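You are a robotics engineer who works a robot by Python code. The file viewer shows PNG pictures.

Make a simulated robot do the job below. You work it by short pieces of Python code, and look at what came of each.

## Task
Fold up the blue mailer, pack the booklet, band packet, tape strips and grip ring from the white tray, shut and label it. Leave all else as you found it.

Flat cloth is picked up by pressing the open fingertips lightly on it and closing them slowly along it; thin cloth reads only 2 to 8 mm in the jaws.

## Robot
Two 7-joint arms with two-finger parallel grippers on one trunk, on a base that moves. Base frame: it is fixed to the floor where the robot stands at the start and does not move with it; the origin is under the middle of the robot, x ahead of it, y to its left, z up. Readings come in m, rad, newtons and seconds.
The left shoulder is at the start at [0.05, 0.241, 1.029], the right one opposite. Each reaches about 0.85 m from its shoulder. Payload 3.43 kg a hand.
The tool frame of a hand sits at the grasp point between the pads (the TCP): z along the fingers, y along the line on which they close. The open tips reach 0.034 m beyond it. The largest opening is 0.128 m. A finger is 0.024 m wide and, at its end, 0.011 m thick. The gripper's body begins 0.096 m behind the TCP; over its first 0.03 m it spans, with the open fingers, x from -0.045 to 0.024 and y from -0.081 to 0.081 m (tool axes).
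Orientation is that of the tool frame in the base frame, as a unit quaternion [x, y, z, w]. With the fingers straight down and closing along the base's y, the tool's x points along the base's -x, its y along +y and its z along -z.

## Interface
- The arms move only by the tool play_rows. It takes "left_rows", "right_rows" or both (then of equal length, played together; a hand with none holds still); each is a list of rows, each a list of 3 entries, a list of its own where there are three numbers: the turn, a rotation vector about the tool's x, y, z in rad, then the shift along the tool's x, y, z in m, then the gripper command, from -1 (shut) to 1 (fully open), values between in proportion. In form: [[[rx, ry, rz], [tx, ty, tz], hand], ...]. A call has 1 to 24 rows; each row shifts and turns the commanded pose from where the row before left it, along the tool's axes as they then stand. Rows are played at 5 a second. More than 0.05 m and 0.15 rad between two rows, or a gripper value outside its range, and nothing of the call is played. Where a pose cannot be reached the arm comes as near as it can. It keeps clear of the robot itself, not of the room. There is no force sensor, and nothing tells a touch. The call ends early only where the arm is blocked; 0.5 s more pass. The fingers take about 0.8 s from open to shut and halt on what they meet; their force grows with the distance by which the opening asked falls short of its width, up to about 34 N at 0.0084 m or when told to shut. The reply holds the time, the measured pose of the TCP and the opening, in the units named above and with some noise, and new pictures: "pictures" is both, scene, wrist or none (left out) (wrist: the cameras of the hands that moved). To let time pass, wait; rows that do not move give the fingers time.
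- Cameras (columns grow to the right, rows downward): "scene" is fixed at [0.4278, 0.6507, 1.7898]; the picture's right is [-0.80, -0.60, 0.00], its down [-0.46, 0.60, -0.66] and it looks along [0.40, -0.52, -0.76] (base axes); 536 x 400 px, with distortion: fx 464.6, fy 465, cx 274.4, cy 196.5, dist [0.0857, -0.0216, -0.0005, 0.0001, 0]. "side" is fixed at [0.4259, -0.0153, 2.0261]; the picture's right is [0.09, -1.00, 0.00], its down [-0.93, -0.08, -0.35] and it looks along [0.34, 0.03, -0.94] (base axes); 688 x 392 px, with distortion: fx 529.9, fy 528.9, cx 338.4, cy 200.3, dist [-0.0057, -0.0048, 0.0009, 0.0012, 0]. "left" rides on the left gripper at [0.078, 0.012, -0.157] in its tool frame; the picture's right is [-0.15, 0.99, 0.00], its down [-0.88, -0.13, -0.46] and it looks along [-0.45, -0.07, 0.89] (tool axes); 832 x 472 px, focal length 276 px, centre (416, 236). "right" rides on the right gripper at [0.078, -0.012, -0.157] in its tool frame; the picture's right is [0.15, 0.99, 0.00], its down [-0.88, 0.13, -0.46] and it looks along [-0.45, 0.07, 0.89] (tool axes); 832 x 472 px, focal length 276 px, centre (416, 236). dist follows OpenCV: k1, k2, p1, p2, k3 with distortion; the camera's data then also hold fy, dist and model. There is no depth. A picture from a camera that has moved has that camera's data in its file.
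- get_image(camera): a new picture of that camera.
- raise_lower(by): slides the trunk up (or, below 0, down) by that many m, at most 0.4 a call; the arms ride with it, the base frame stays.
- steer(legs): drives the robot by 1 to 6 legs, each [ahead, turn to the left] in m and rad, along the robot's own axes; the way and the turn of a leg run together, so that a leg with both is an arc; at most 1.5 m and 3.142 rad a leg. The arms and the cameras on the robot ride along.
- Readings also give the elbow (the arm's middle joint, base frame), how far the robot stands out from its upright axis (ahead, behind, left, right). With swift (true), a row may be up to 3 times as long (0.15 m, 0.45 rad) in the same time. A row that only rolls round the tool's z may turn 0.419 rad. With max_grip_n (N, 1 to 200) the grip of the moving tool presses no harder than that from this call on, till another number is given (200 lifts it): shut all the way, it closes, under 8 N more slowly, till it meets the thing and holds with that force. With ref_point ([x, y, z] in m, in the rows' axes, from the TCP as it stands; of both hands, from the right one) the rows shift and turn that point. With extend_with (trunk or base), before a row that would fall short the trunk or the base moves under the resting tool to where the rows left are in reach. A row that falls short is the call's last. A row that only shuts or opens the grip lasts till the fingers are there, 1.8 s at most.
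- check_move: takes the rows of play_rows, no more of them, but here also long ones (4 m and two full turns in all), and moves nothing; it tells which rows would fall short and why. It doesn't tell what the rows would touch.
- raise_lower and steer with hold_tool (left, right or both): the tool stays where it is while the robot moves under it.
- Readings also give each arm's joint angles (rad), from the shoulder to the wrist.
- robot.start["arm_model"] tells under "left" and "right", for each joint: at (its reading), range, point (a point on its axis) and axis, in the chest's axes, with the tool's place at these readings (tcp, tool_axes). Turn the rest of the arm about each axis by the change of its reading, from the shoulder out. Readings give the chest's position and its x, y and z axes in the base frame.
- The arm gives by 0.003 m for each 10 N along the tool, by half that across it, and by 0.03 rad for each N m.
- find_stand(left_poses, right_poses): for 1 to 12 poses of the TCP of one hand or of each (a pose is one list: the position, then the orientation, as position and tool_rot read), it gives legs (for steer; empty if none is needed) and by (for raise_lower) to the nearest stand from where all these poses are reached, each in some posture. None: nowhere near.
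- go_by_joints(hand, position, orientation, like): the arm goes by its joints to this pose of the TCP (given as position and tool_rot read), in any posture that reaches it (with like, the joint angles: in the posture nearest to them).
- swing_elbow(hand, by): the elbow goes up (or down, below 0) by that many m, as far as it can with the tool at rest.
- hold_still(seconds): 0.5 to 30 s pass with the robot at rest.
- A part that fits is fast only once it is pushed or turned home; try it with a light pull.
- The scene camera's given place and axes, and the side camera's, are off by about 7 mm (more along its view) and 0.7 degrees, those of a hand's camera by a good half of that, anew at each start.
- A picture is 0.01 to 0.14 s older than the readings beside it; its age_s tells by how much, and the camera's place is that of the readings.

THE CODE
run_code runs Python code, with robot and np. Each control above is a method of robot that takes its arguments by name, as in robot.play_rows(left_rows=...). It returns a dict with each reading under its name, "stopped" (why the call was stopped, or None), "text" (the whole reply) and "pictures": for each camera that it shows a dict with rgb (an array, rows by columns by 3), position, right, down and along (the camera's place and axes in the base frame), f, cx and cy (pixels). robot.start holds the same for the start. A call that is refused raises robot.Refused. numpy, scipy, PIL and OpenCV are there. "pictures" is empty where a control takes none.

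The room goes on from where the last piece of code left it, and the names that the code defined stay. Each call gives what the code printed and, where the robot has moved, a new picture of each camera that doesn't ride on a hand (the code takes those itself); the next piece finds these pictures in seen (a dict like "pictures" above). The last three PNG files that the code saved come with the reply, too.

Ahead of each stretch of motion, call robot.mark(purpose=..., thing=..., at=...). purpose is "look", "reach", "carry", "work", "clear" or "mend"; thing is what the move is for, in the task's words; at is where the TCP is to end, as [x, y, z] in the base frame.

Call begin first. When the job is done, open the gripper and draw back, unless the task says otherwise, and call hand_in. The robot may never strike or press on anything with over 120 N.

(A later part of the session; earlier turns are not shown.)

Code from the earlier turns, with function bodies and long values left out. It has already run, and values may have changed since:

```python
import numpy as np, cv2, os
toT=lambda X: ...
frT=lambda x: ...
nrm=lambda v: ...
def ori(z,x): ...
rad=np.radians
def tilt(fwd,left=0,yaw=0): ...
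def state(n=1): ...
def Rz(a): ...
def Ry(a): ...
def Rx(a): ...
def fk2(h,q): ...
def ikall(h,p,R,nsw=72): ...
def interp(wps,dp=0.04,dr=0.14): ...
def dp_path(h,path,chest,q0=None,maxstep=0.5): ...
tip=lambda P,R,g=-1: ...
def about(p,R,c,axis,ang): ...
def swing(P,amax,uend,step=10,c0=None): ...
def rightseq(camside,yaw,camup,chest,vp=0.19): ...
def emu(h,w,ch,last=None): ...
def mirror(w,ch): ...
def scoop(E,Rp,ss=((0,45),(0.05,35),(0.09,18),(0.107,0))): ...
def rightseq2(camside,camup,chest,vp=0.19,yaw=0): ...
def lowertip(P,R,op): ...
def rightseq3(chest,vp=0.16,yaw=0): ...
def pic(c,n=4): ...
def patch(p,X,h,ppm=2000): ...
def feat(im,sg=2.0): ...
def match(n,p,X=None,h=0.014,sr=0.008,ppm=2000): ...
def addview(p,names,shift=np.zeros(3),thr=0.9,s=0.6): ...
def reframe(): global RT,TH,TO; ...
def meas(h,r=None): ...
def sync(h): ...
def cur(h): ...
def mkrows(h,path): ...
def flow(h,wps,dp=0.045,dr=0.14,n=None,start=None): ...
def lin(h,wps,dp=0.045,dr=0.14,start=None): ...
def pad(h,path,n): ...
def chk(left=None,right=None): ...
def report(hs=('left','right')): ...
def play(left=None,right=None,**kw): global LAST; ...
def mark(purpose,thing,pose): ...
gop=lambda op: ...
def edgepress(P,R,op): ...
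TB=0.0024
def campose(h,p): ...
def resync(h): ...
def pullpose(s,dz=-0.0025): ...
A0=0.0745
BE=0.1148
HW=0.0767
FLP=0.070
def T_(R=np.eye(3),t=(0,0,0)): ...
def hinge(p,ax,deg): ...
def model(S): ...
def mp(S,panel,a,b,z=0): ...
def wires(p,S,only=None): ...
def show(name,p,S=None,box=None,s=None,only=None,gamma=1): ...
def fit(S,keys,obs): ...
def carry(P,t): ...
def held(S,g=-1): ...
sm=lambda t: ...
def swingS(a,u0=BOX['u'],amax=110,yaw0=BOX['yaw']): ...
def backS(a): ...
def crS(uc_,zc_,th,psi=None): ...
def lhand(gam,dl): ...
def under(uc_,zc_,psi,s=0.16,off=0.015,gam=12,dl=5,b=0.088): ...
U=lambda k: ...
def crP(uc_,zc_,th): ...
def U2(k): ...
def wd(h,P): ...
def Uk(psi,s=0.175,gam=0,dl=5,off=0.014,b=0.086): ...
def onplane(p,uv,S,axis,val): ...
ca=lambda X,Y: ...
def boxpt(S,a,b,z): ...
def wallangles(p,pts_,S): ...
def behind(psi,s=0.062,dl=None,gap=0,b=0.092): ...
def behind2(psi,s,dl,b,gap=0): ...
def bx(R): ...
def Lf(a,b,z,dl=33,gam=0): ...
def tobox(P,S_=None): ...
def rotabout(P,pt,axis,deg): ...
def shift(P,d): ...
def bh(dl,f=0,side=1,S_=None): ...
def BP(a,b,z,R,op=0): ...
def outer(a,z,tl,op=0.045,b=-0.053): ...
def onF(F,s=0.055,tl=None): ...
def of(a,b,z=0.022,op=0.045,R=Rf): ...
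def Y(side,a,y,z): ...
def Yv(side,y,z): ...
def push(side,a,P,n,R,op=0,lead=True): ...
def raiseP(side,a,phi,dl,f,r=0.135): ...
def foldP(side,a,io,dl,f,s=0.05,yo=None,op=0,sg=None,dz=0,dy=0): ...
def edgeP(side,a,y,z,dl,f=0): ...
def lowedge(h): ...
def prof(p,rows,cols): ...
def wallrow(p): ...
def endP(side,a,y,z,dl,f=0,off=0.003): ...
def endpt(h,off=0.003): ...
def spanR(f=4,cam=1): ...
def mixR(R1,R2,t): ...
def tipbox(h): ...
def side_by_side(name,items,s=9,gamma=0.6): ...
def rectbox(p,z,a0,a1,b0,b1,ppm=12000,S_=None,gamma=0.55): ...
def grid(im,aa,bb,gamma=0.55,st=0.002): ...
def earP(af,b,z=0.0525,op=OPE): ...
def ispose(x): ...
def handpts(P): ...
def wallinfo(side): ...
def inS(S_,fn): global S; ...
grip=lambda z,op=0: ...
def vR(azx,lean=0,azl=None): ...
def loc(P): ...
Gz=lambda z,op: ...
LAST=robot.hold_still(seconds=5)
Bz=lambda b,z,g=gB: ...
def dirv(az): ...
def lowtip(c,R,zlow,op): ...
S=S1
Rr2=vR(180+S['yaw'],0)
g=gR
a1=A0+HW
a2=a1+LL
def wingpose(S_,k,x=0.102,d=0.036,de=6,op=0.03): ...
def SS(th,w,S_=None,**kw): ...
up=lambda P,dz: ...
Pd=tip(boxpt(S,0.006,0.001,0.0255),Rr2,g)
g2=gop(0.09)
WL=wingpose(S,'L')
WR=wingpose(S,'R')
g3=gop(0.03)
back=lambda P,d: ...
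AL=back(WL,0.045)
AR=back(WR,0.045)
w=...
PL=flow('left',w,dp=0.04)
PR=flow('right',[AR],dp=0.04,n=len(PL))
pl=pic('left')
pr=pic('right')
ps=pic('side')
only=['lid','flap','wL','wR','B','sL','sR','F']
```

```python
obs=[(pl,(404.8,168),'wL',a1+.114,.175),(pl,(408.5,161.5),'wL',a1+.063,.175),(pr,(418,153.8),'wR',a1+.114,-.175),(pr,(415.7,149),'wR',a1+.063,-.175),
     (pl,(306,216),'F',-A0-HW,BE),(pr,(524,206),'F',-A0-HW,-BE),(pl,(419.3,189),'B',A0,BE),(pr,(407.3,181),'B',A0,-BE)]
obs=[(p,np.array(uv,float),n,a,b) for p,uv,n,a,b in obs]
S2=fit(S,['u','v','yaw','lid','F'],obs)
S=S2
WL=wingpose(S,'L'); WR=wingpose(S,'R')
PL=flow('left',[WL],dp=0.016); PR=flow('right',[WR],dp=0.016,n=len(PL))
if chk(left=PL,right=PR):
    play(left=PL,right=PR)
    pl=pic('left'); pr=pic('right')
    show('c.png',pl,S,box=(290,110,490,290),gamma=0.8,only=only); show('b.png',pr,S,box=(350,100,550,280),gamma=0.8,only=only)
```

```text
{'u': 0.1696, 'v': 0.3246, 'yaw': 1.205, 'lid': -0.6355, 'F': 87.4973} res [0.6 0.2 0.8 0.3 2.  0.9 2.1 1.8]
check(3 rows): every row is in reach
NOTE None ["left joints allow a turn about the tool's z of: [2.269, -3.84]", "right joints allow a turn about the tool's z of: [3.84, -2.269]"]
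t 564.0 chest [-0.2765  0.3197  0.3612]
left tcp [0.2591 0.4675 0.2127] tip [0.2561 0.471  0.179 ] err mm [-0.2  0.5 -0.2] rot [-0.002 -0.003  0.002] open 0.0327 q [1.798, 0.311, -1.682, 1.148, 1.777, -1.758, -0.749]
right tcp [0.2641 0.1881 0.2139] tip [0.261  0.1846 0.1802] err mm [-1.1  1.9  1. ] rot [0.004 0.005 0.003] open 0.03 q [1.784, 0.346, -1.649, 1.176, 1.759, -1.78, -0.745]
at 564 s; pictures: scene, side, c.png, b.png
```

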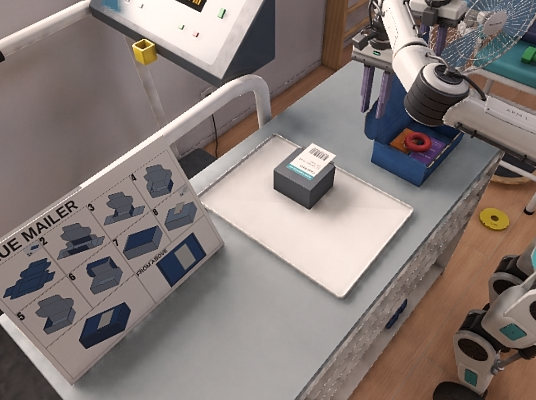

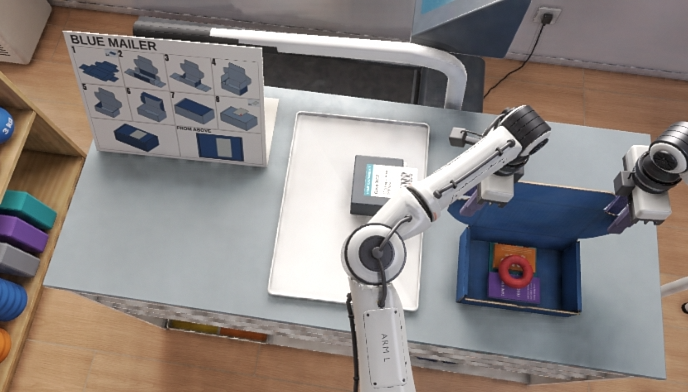

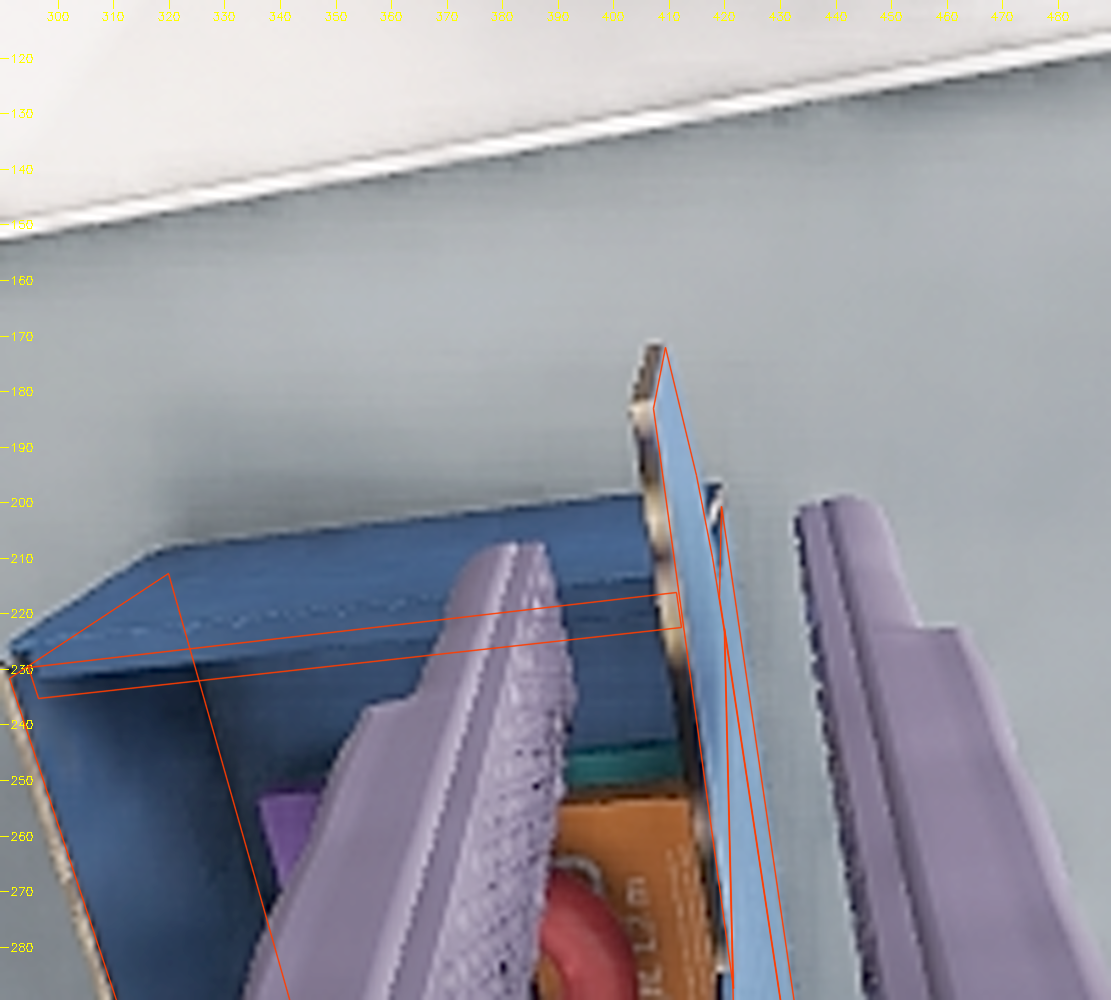

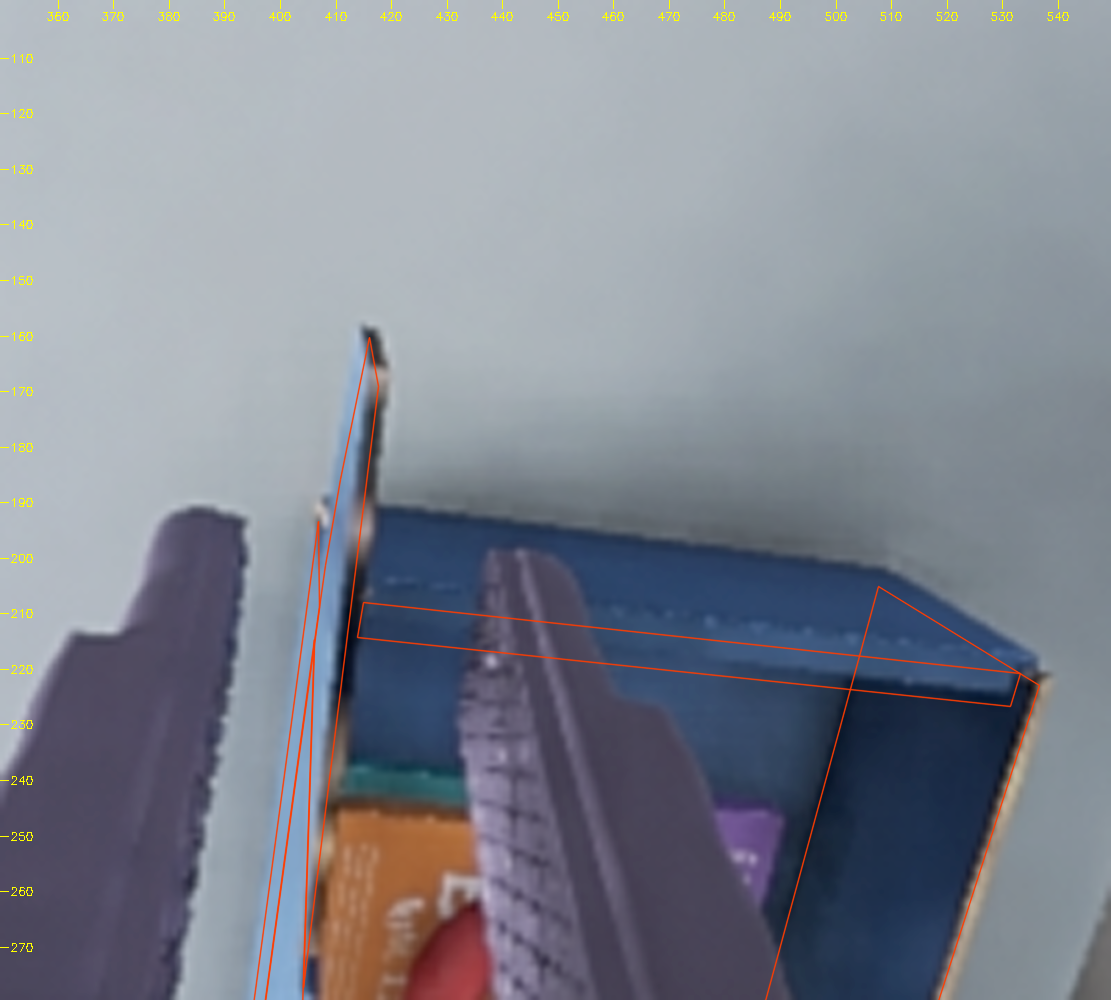

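```python
mark('work','lid wings of the blue mailer',wingpose(SS(180-S['B']-S['lid'],93),'L'))
play(left=[(WL[0],WL[1],-1)],right=[(WR[0],WR[1],-1)],max_grip_n=15)
for h,k in (('left','L'),('right','R')):
    p,R=meas(h); M=model(S)['w'+k][0]; print(h,(np.linalg.inv(M)@np.r_[p+0.034*R[:,2],1])[:3]-[a1,0,0])
```

```text
NOTE None ["left joints allow a turn about the tool's z of: [2.269, -3.84]", "right joints allow a turn about the tool's z of: [3.84, -2.269]"]
t 566.2 chest [-0.2764  0.3198  0.3612]
left tcp [0.2592 0.4676 0.2126] tip [0.2561 0.4711 0.1789] err mm [-0.1  0.7 -0.3] rot [-0.    -0.001  0.   ] open 0.002 q [1.798, 0.311, -1.682, 1.148, 1.777, -1.758, -0.749]
right tcp [0.2644 0.188  0.2139] tip [0.2616 0.1845 0.1802] err mm [-0.8  1.9  1. ] rot [ 0.004 -0.004  0.001] open 0.0018 q [1.785, 0.349, -1.649, 1.182, 1.756, -1.777, -0.742]
left [0.1017 0.1446 0.    ]
right [ 0.1029 -0.142   0.0007]
at 566 s; pictures: scene, side
```

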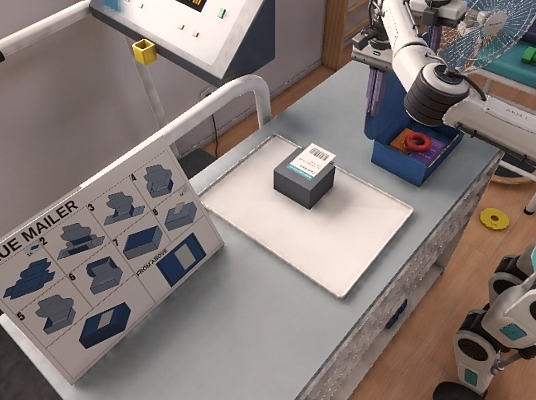

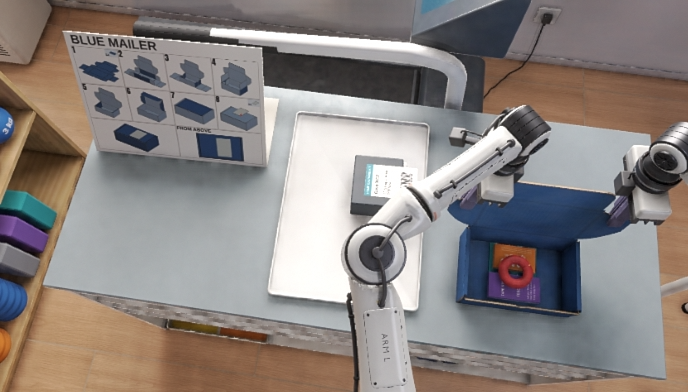

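```python
th0=180-S['B']-S['lid']; GW={'L':(0.1017,0.0366),'R':(0.103,0.0338)}
def wp(S_,k,t=1):
    x,d=GW[k]; P=wingpose(S_,k,x=0.102+(x-0.102)*t,d=0.036+(d-0.036)*t); return (P[0],P[1],-1)
ws=np.linspace(0,93,14)[1:]
PL=[wp(SS(th0,w),'L',min(1,w/40)) for w in ws]; PR=[wp(SS(th0,w),'R',min(1,w/40)) for w in ws]
if chk(left=PL,right=PR):
    play(left=PL,right=PR)
    Sx=SS(th0,93); pl=pic('left'); pr=pic('right')
    show('c.png',pl,Sx,gamma=0.7,only=only); show('b.png',pr,Sx,gamma=0.7,only=only)
```

```text
check(13 rows): every row is in reach
NOTE None ["left joints allow a turn about the tool's z of: [3.84, -2.443]", "right joints allow a turn about the tool's z of: [2.443, -3.84]"]
t 569.3 chest [-0.2767  0.3194  0.3613]
left tcp [0.226  0.4331 0.2147] tip [0.2194 0.4327 0.1814] err mm [-1.2  1.  -0.9] rot [-0.002  0.002  0.001] open 0.002 q [1.84, 0.311, -1.751, 1.196, 1.997, -1.7, 0.922]
right tcp [0.2325 0.2225 0.217 ] tip [0.226  0.2226 0.1836] err mm [-2.   3.   0.4] rot [ 0.002 -0.002 -0.001] open 0.0022 q [1.831, 0.335, -1.73, 1.203, 1.976, -1.716, 0.92]
at 569 s; pictures: scene, side, c.png, b.png
```

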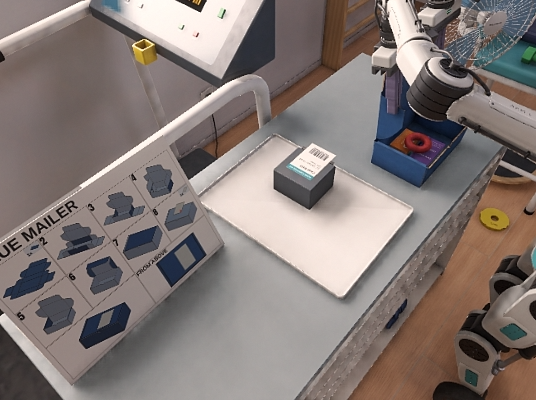

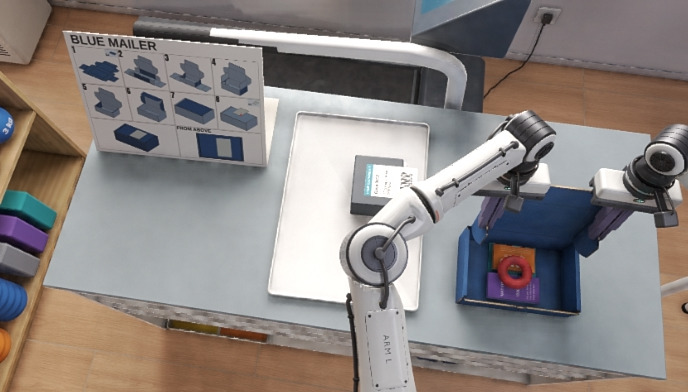

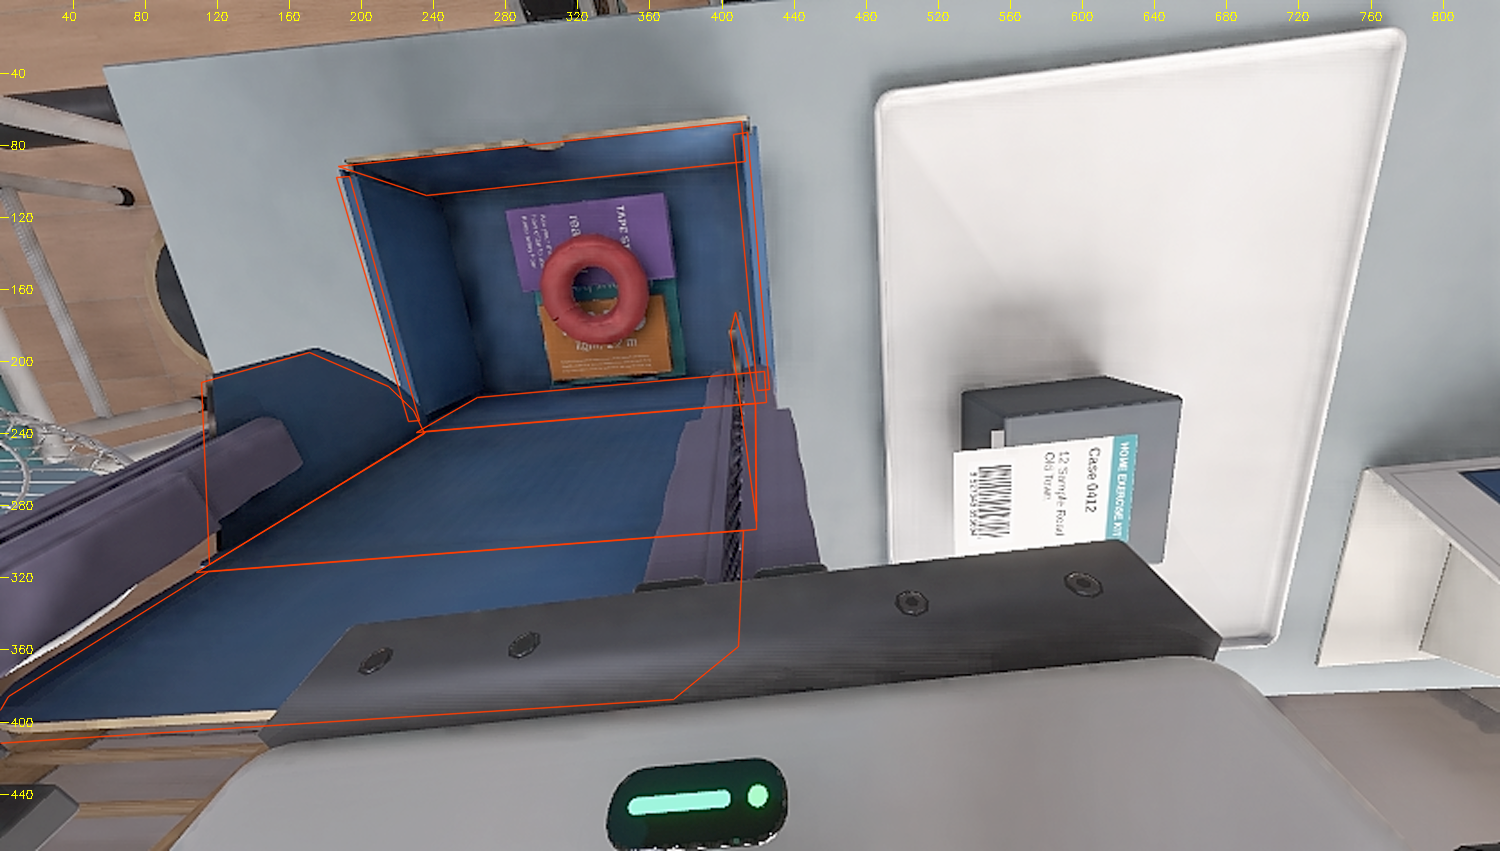

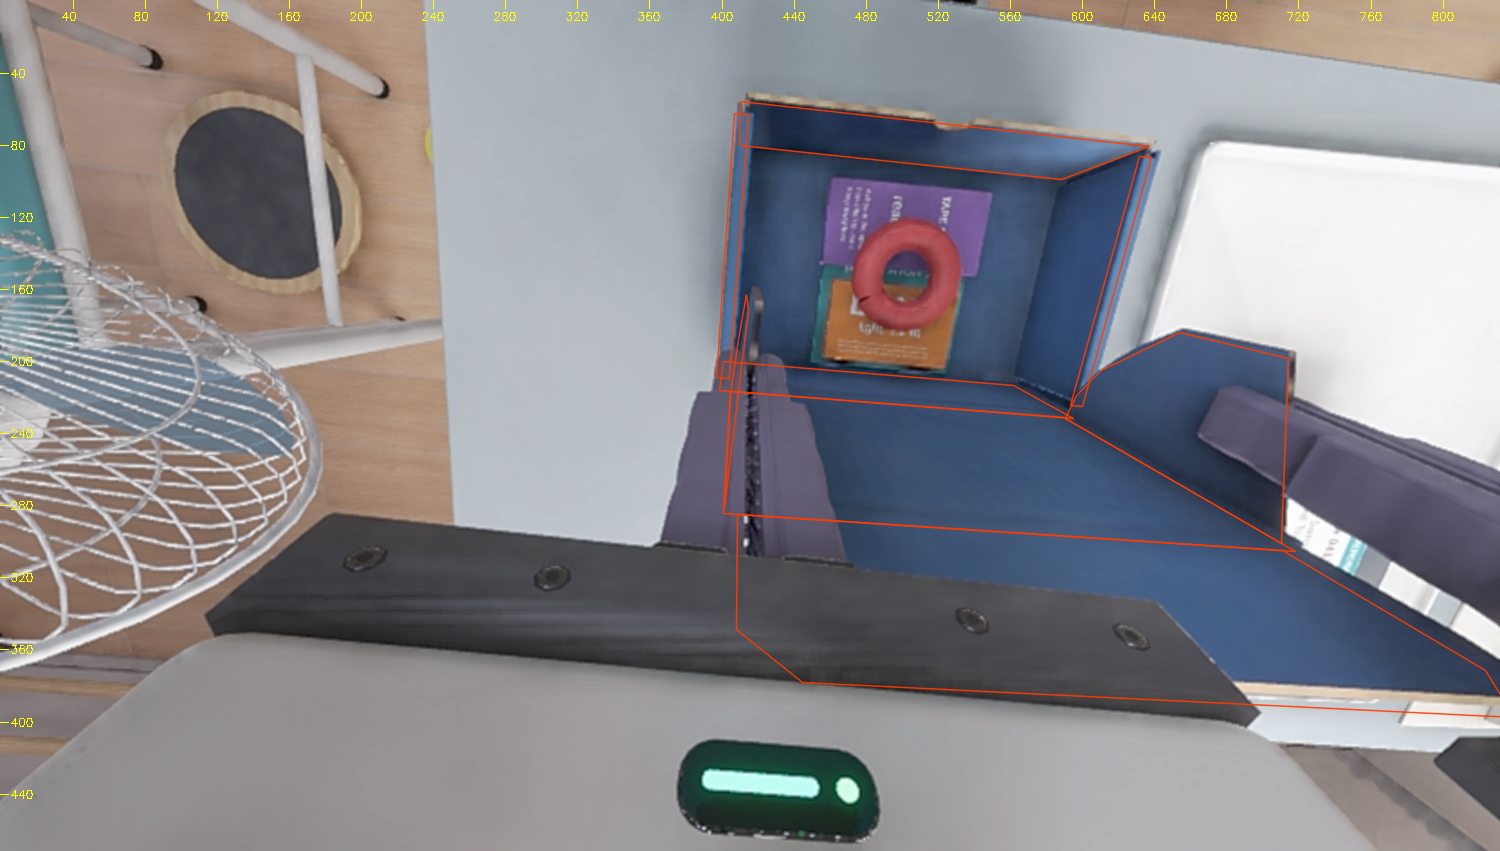

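```python
def Sat(t,th1=43,du=0.025):
    th=th0+(th1-th0)*t; s=t*t*(3-2*t)
    return SS(th,93,u=S['u']+du*s*np.cos(rad(S['yaw'])),v=S['v']+du*s*np.sin(rad(S['yaw'])))
ts=np.linspace(0,1,13)[1:]
PL=[wp(Sat(t),'L') for t in ts]; PR=[wp(Sat(t),'R') for t in ts]
print(wd('left',PL[-1]),wd('right',PR[-1]))
if chk(left=PL,right=PR):
    mark('work','lid of the blue mailer',PL[-1]); play(left=PL,right=PR)
    Sx=Sat(1); pl=pic('left'); pr=pic('right')
    show('c.png',pl,Sx,gamma=0.7,only=only); show('b.png',pr,Sx,gamma=0.7,only=only)
```

```text
0.2661739373171965 0.2621310271221999
check(12 rows): every row is in reach
NOTE None ["left joints allow a turn about the tool's z of: [5.585, -1.745]", "right joints allow a turn about the tool's z of: [1.745, -5.585]"]
t 572.1 chest [-0.2777  0.3188  0.3567]
left tcp [0.1501 0.4304 0.1455] tip [0.1725 0.4306 0.1199] err mm [-1.2 -0.2 -0.4] rot [ 0.002 -0.005 -0.004] open 0.002 q [1.901, 0.504, -2.018, 2.37, 0.864, -1.405, 2.049]
right tcp [0.1567 0.219  0.1489] tip [0.1791 0.2196 0.1234] err mm [-0.   1.1  0. ] rot [ 0.003 -0.006 -0.004] open 0.0022 q [1.871, 0.567, -1.981, 2.393, 0.857, -1.435, 2.014]
at 572 s; pictures: scene, side, c.png, b.png
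```

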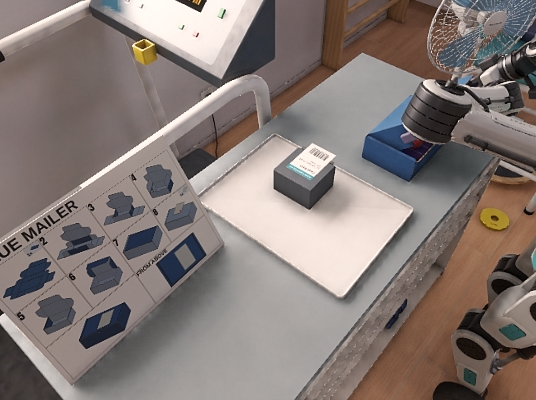

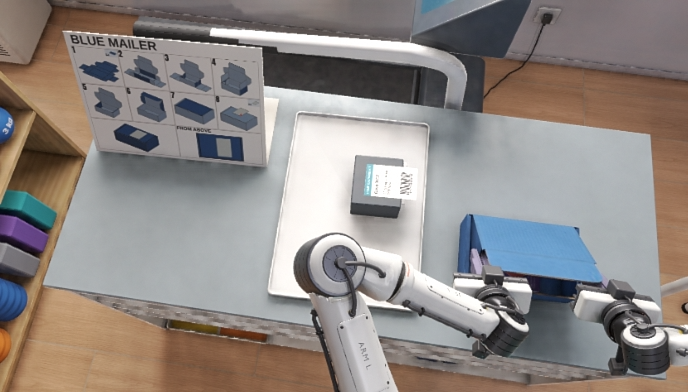

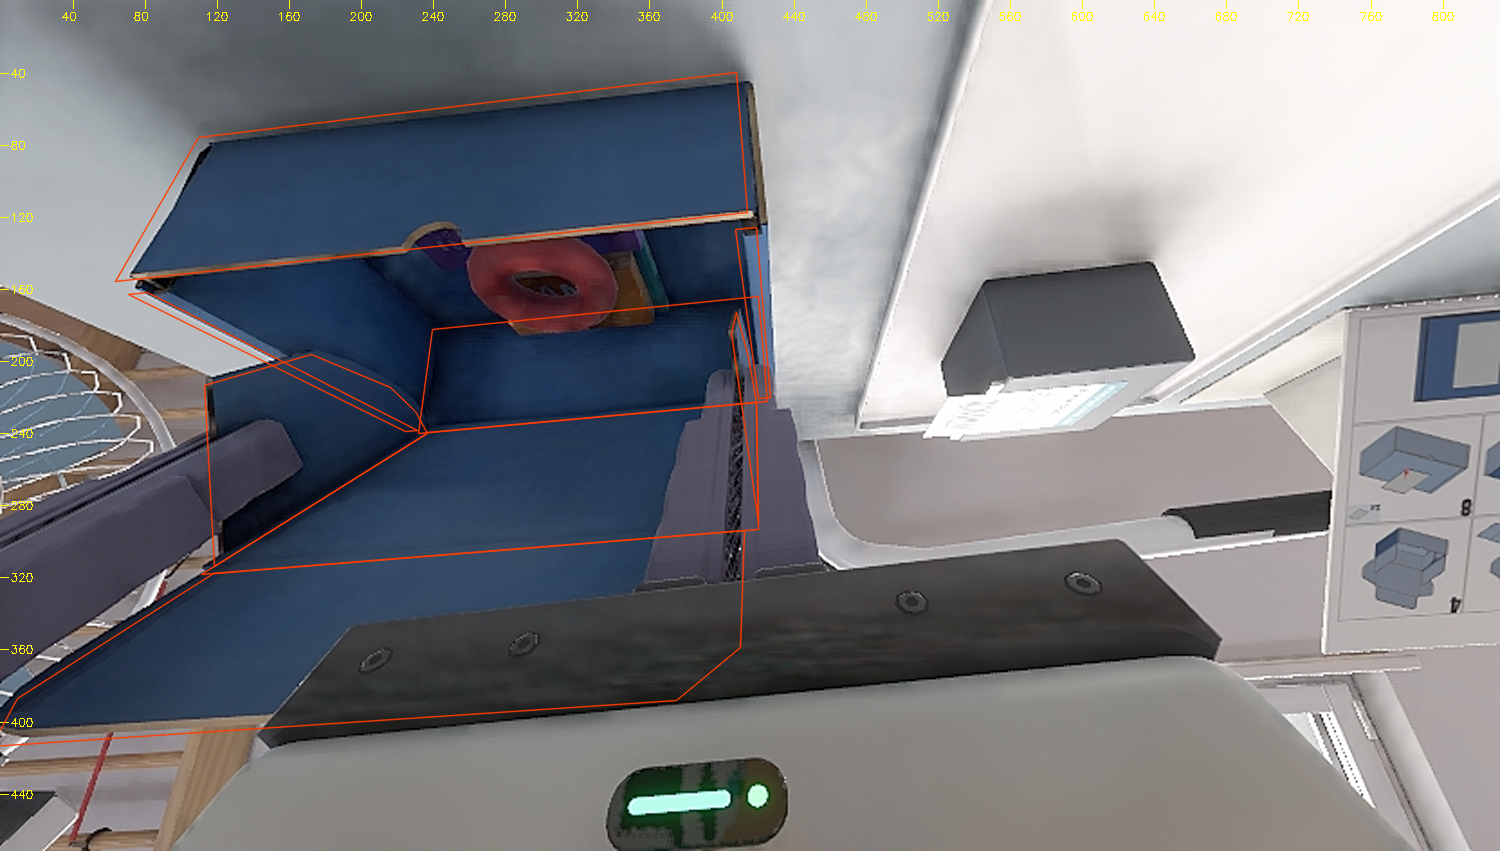

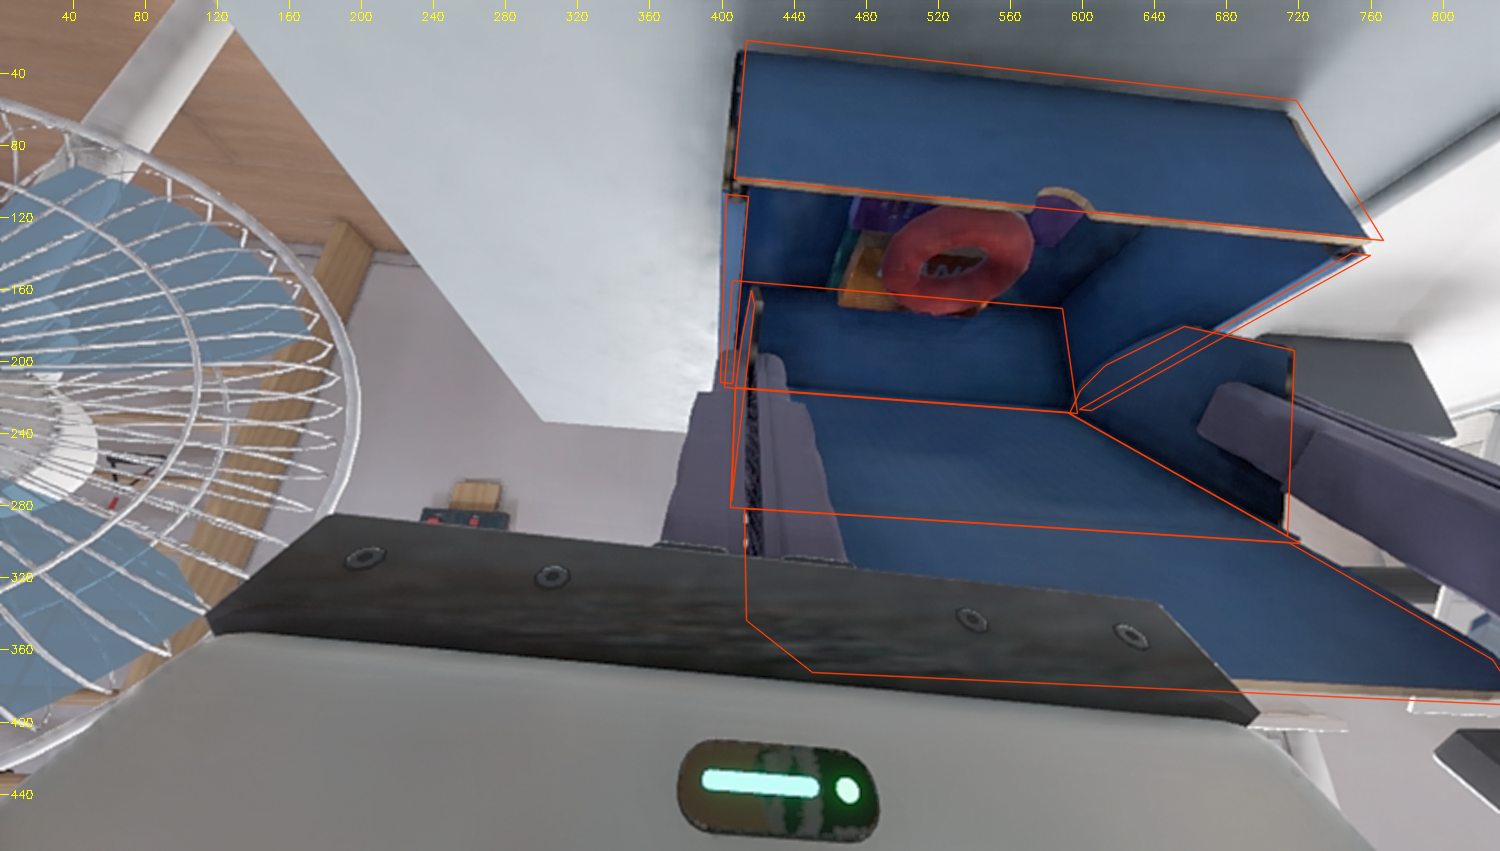

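```python
k=1500/832
ps=pic('side'); pc_=pic('scene')
obs=[(pl,(752,214),'F',-A0-HW,BE),(pl,(133,275),'F',-A0-HW,-BE),(pl,(750,83),'F',-A0,0.1155),(pl,(208,145),'F',-A0,-0.1155),
     (pr,(732,181),'F',-A0-HW,-BE),(pr,(1365,242),'F',-A0-HW,BE),(pr,(739,52),'F',-A0,-0.1155),(pr,(1289,113),'F',-A0,0.1155),
     (pl,(207,378),'wR',a1+.114,-.175),(pr,(1295,351),'wL',a1+.114,.175),(pl,(739,335),'wL',a1+.114,.175),(pr,(758,304),'wR',a1+.114,-.175)]
obs=[(p,np.array(uv,float)/k,n,a,b) for p,uv,n,a,b in obs]
print(BE)
S3=fit(Sx,['u','v','yaw','F','B','lid'],obs); print('theta',180-S3['B']-S3['lid'])
show('a.png',ps,S3,box=(440,190,640,330),gamma=0.7,only=only+['oL','oR']); show('b.png',pc_,S3,box=(350,80,480,200),gamma=0.7,only=only+['oL','oR'])
```

```text
0.1148
{'u': 0.1993, 'v': 0.3263, 'yaw': 0.882, 'F': 86.3314, 'B': 88.7576, 'lid': 48.5621} res [2.9 4.9 4.5 0.7 3.3 4.4 4.1 1.4 2.5 0.6 2.5 0.3]
theta 42.680314796195525
at 572 s; pictures: a.png, b.png
```

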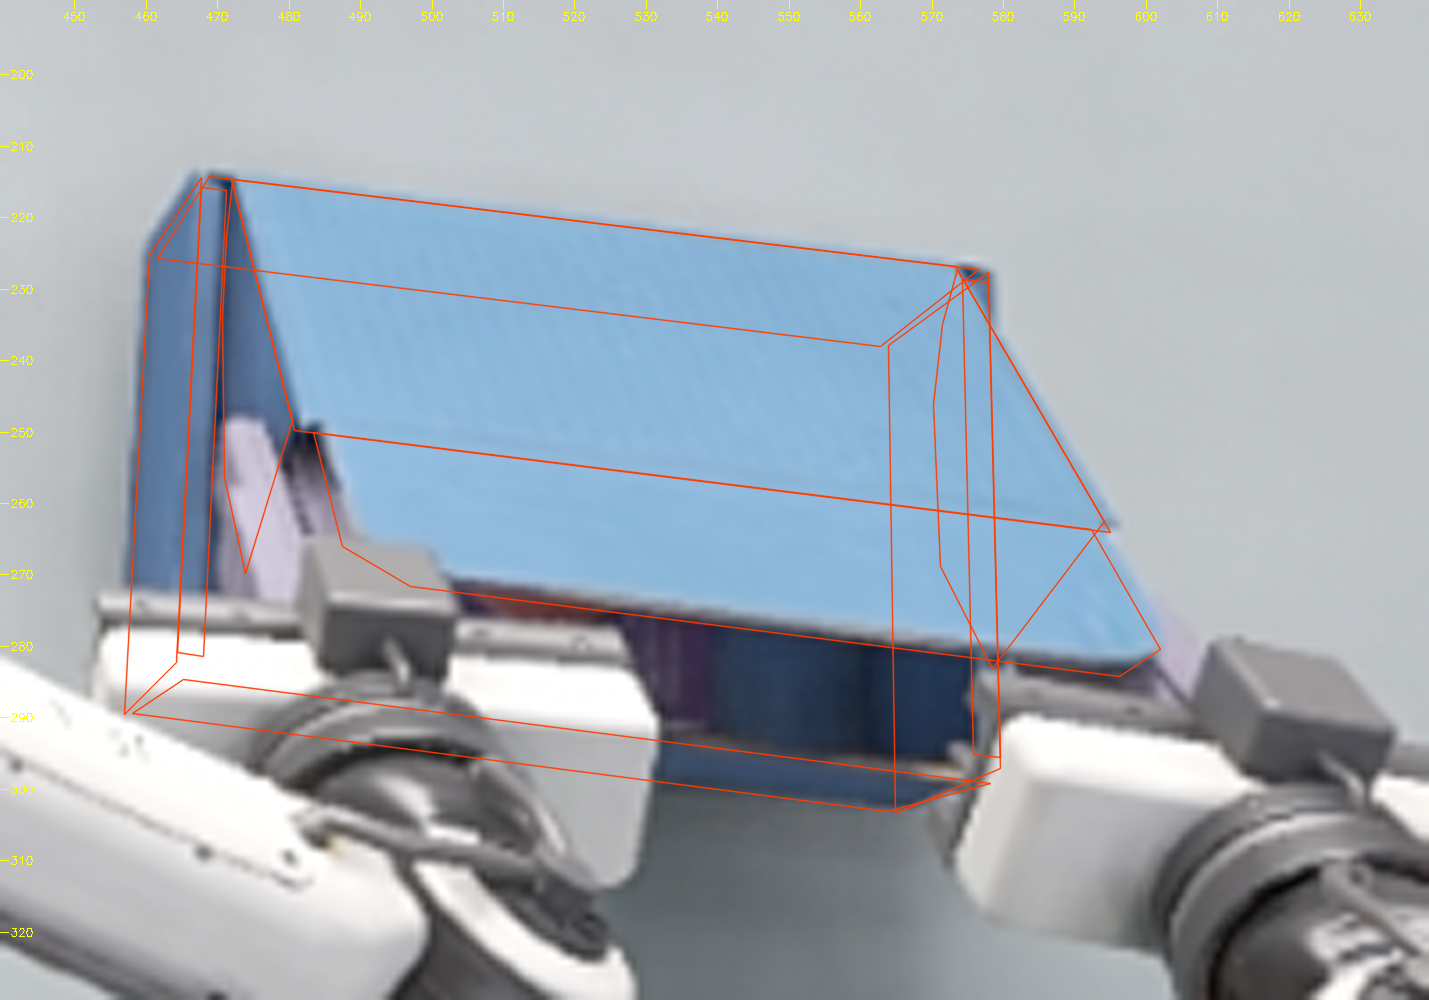

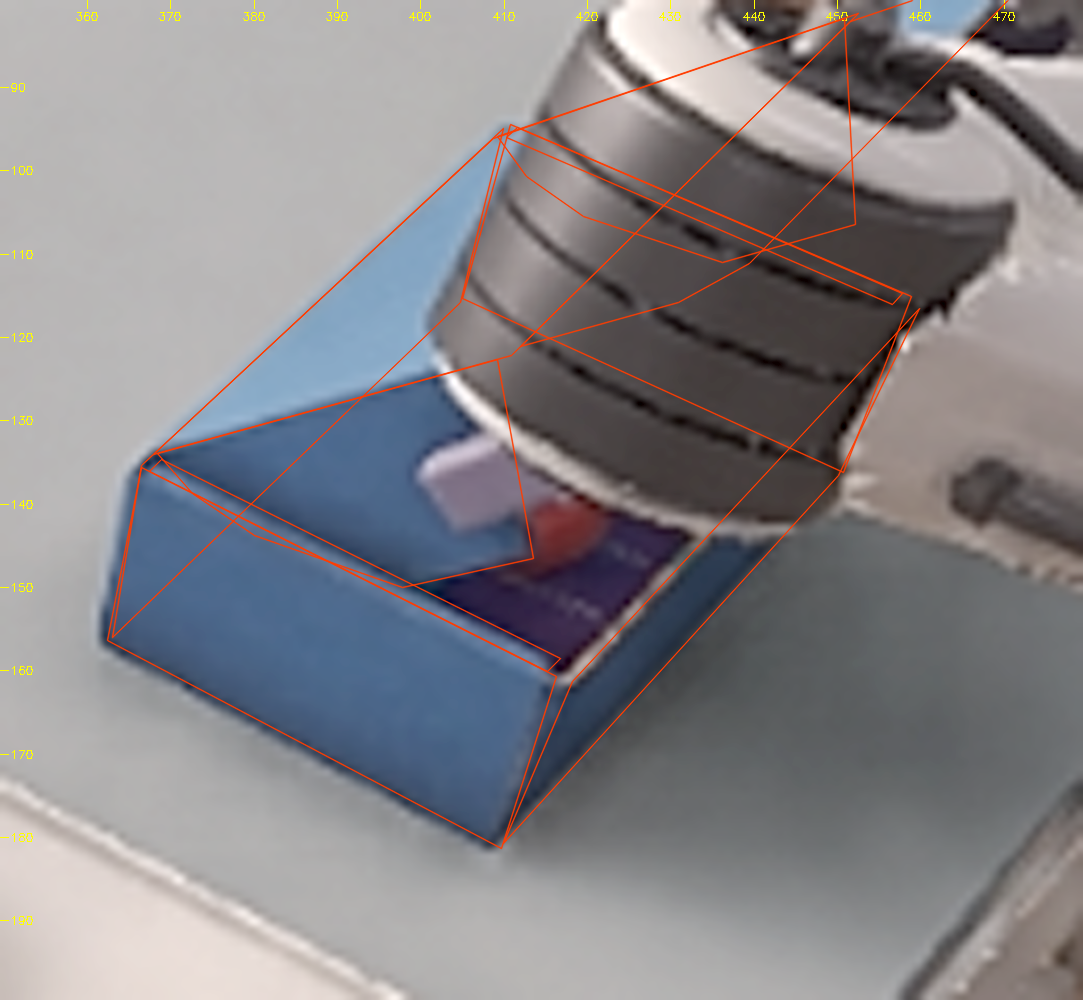

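```python
from matplotlib.path import Path as MPath
```

```text
Traceback (most recent call last):
  File "code192", line 1, in <module>
    from matplotlib.path import Path as MPath
ModuleNotFoundError: No module named 'matplotlib'
at 572 s; pictures: none, as the robot has not moved
```

```python
S=S3
def cloud(P):
    op=(P[2]+1)*0.064; pts=[]
    for sy in (-1,1):
        for z in np.arange(0.034,-0.096,-0.004):
            t=0.011 if z>0.004 else 0.0175; hw=0.012 if z>0.004 else 0.012+0.004*(0.004-z)/0.1
            for x in np.linspace(-hw,hw,5):
                for y in (op/2,op/2+t/2,op/2+t): pts.append((x,sy*y,z))
    for x in np.linspace(-0.024,0.024,7):
        for y in np.linspace(-0.081,0.081,25):
            for z in (-0.096,-0.11,-0.13,-0.15,-0.17): pts.append((x,y,z))
    for x in np.linspace(-0.055,-0.024,5):
        for y in np.linspace(-0.022,0.022,7):
            for z in (-0.096,-0.11,-0.13,-0.15): pts.append((x,y,z))
    for x in np.linspace(0.055,0.10,7):
        for y in np.linspace(-0.03,0.03,7):
            for z in (-0.135,-0.16,-0.18): pts.append((x,y,z))
    return np.array(pts)@P[1].T+P[0]
def pdist(X,M,outl):
    Q=(X-M[:3,3])@M[:3,:3]; o=np.array(outl,float); d=np.full(len(Q),9.); sg=[]
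    for p,q in zip(o,np.roll(o,-1,0)):
        e=q-p; t=np.clip(((Q[:,:2]-p)@e)/(e@e),0,1); d=np.minimum(d,np.linalg.norm(Q[:,:2]-p-t[:,None]*e,axis=1)); sg.append(e[0]*(Q[:,1]-p[1])-e[1]*(Q[:,0]-p[0]))
    sg=np.array(sg); ins=(sg>=0).all(0)|(sg<=0).all(0); d[ins]=0
    return np.hypot(d,Q[:,2]).min()-TB/2
def clear(P,S_,names=('lid','flap','wL','wR','F','B','oL','oR','sL','sR')):
    X=cloud(P); m=model(S_); r={n:pdist(X,*m[n]) for n in names}; n=min(r,key=r.get); return '%s %.0f'%(n,r[n]*1000)
from scipy.spatial import cKDTree
def hh(P,Q): return round(float(cKDTree(cloud(P)).query(cloud(Q))[0].min())*1000)
def lidpt(S_,x,b,d): return mp(S_,'lid',a1+x,b,d)
def Rp(beta,S_=None): return vR(180+(S_ or S)['yaw'],90-beta)
def St(th,ph,S_=None,**kw):
    S_=S_ or S; return dict(S_,lid=180-S_['B']-th,flap=ph,wL=89.5,wR=89.5,**kw)
def pusher(S_,beta,b=-0.04,sf=0.060,off=0.0,op=0.04):
    "finger ends rolling on the flap's outside: the front corner at sf, later the rear corner 0.024 nearer the crease"
    R=Rp(beta,S_); M=model(S_)['flap'][0]; n=-M[:3,2]; x=R[:,0]
    if x@n<0: c=mp(S_,'flap',a2+sf,b,-TB/2-off)-0.012*x
    else: c=mp(S_,'flap',a2+sf-0.024,b,-TB/2-off)+0.012*x
    return tip(c,R,gop(op))
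th1=180-S['B']-S['lid']; Sn=St(th1,0)
cR=cur('right'); tR=cR[0]+0.034*cR[1][:,2]; Ml=model(Sn)['lid'][0]; print('R tips in lid',(tR-Ml[:3,3])@Ml[:3,:3]-[a1,0,0])
go=gop(0.016); g4=gop(0.04)
R0=(cR[0],cR[1],go)
wR=[tip(lidpt(Sn,0.138,-0.1065,0.040),Rp(51),go),tip(lidpt(Sn,0.156,-0.135,0.040),Rp(55),go),tip(lidpt(Sn,0.178,-0.15,0.0),Rp(66),go),tip(lidpt(Sn,0.192,-0.125,-0.032),Rp(76),g4),
    tip(lidpt(Sn,0.197,-0.06,-0.03),Rp(80),g4),pusher(Sn,80,off=0.008)]
PR=flow('right',wR,dp=0.025,start=R0)
print([clear(p,Sn) for p in PR]); print([hh(p,cur('left')) for p in PR]); print([round(float(wd('right',p)),3) for p in PR])
print(chk(right=[R0]+PR))
```

```text
R tips in lid [ 0.1028 -0.1074  0.0332]
['wR 5', 'wR 14', 'flap 17', 'flap 15', 'flap 22', 'flap 18', 'flap 19', 'flap 21', 'flap 21', 'flap 19', 'flap 8']
[49, 57, 77, 89, 95, 98, 100, 90, 80, 59, 36]
[0.248, 0.237, 0.23, 0.251, 0.28, 0.315, 0.35, 0.372, 0.385, 0.399, 0.4]
check(12 rows): every row is in reach
True
at 572 s; pictures: scene, side
```

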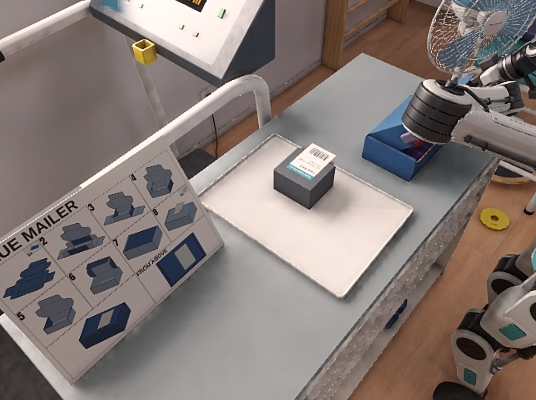

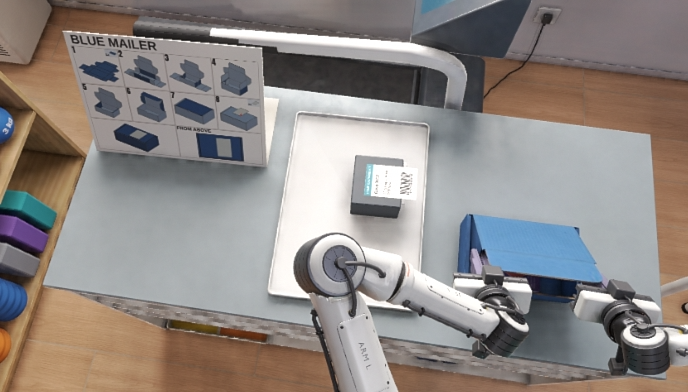

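```python
cL=cur('left'); L0=(cL[0],cL[1],go); gw=gop(0.124)
Rv=Rp(90); aB=A0+HW*np.cos(rad(S['B']))+TB/2
BS=tip(boxpt(S,aB+0.012+0.0015,0.0,0.056),Rv,gw)
wL=[tip(lidpt(Sn,0.138,0.1065,0.042),Rp(51),go),tip(lidpt(Sn,0.152,0.135,0.040),Rp(55),go),tip(boxpt(S,-0.03,0.17,0.155),Rp(72),go),tip(boxpt(S,0.06,0.165,0.15),Rp(88),gop(0.03)),
    tip(boxpt(S,0.105,0.09,0.125),Rv,gop(0.09)),tip(boxpt(S,0.106,0.015,0.085),Rv,gw),shift(BS,[0.007,0,0])]
PLb=flow('left',wL,dp=0.03,start=L0)
Pt=pusher(Sn,80)
print([clear(p,Sn) for p in PLb]); print([hh(p,Pt) for p in PLb]); print([round(float(wd('left',p)),3) for p in PLb])
seq=[(th1,0,80),(th1,20,78),(th1,40,75),(th1,55,73),(42,70,70),(41,88,66),(40,106,62),(33,106,60),(26,106,58),(19,104,56)]
PP=[pusher(St(t,p),b) for t,p,b in seq]
print([clear(P,St(t,p)) for P,(t,p,b) in zip(PP,seq)]); print([hh(P,BS) for P in PP]); print([round(float(wd('right',p)),3) for p in PP])
print([tobox(P[0]+0.034*P[1][:,2]).round(3).tolist() for P in PP])
print([tobox(mp(St(t,p),'flap',a2+FLP,0)).round(3).tolist() for t,p,b in seq])
iL=[L0]*5+[PLb[i] for i in (1,3,6,9,12,len(PLb)-1)]+[BS]*len(PP); iR=[R0]+[PR[i] for i in (1,3,6,len(PR)-1)]+[Pt]*6+PP
print(robot.check_move(left_rows=mkrows('left',iL),right_rows=mkrows('right',iR))['text'])
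```

```text
['wL 5', 'flap 15', 'flap 22', 'lid 37', 'lid 35', 'lid 37', 'lid 39', 'lid 44', 'lid 45', 'lid 48', 'lid 45', 'lid 37', 'lid 28', 'B 17', 'B 9']
[43, 53, 39, 46, 48, 48, 70, 95, 83, 73, 69, 68, 60, 60, 48]
[0.247, 0.236, 0.254, 0.301, 0.353, 0.4, 0.447, 0.494, 0.52, 0.539, 0.554, 0.562, 0.571, 0.58, 0.579]
['flap -0', 'flap -0', 'flap -0', 'flap -0', 'flap 0', 'flap -0', 'flap -0', 'flap -0', 'flap 0', 'flap -0']
[41, 55, 66, 66, 64, 64, 64, 76, 85, 93]
[0.394, 0.372, 0.351, 0.34, 0.329, 0.318, 0.31, 0.299, 0.292, 0.287]
[[-0.062, -0.04, 0.219], [-0.073, -0.04, 0.203], [-0.078, -0.04, 0.183], [-0.077, -0.04, 0.168], [-0.075, -0.04, 0.155], [-0.069, -0.04, 0.142], [-0.061, -0.04, 0.133], [-0.067, -0.04, 0.117], [-0.071, -0.04, 0.1], [-0.075, -0.04, 0.082]]
[[-0.082, 0.0, 0.223], [-0.095, 0.0, 0.203], [-0.1, 0.0, 0.179], [-0.098, 0.0, 0.161], [-0.093, 0.0, 0.142], [-0.081, 0.0, 0.121], [-0.063, -0.0, 0.107], [-0.065, 0.0, 0.09], [-0.066, 0.0, 0.072], [-0.067, 0.0, 0.055]]
every row is in reach
at 572 s; pictures: scene, side
```

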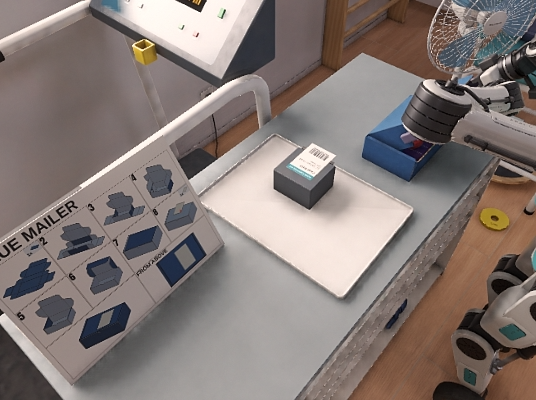

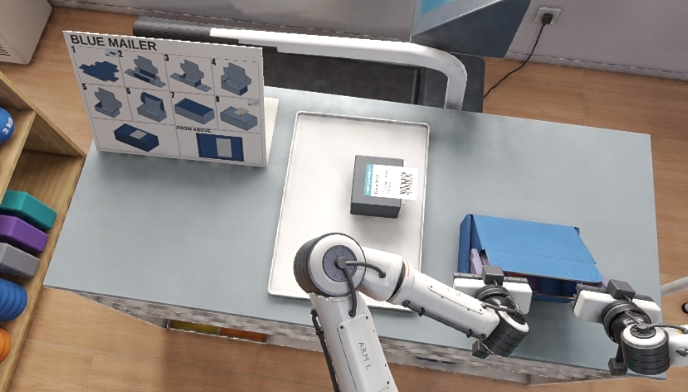

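```python
mark('reach','tuck flap of the blue mailer',Pt)
play(right=[R0])
print(LAST['right_opening'])
if LAST['right_opening']>0.012:
    play(right=PR)
    pl=pic('left'); pr=pic('right')
    show('c.png',pl,Sn,gamma=0.7,only=only); show('b.png',pr,Sn,gamma=0.7,only=only)
```

```text
NOTE None ["right joints allow a turn about the tool's z of: [1.745, -5.585]"]
t 572.8 chest [-0.2776  0.3186  0.3564]
right tcp [0.1548 0.2184 0.1484] tip [0.177  0.2189 0.1227] err mm [-1.9  0.5 -0.5] rot [ 0.001  0.003 -0.005] open 0.0161 q [1.869, 0.567, -1.981, 2.391, 0.864, -1.433, 2.009]
0.0161
NOTE None ["right joints allow a turn about the tool's z of: [2.094, -4.363]"]
t 575.5 chest [-0.2764  0.3187  0.3566]
right tcp [0.1375 0.2862 0.2589] tip [0.1434 0.2865 0.2254] err mm [-0.3  0.9  0.1] rot [0.006 0.001 0.003] open 0.0396 q [2.082, 0.38, -1.7, 1.843, 1.873, -1.485, 1.438]
at 575 s; pictures: scene, side, c.png, b.png
```

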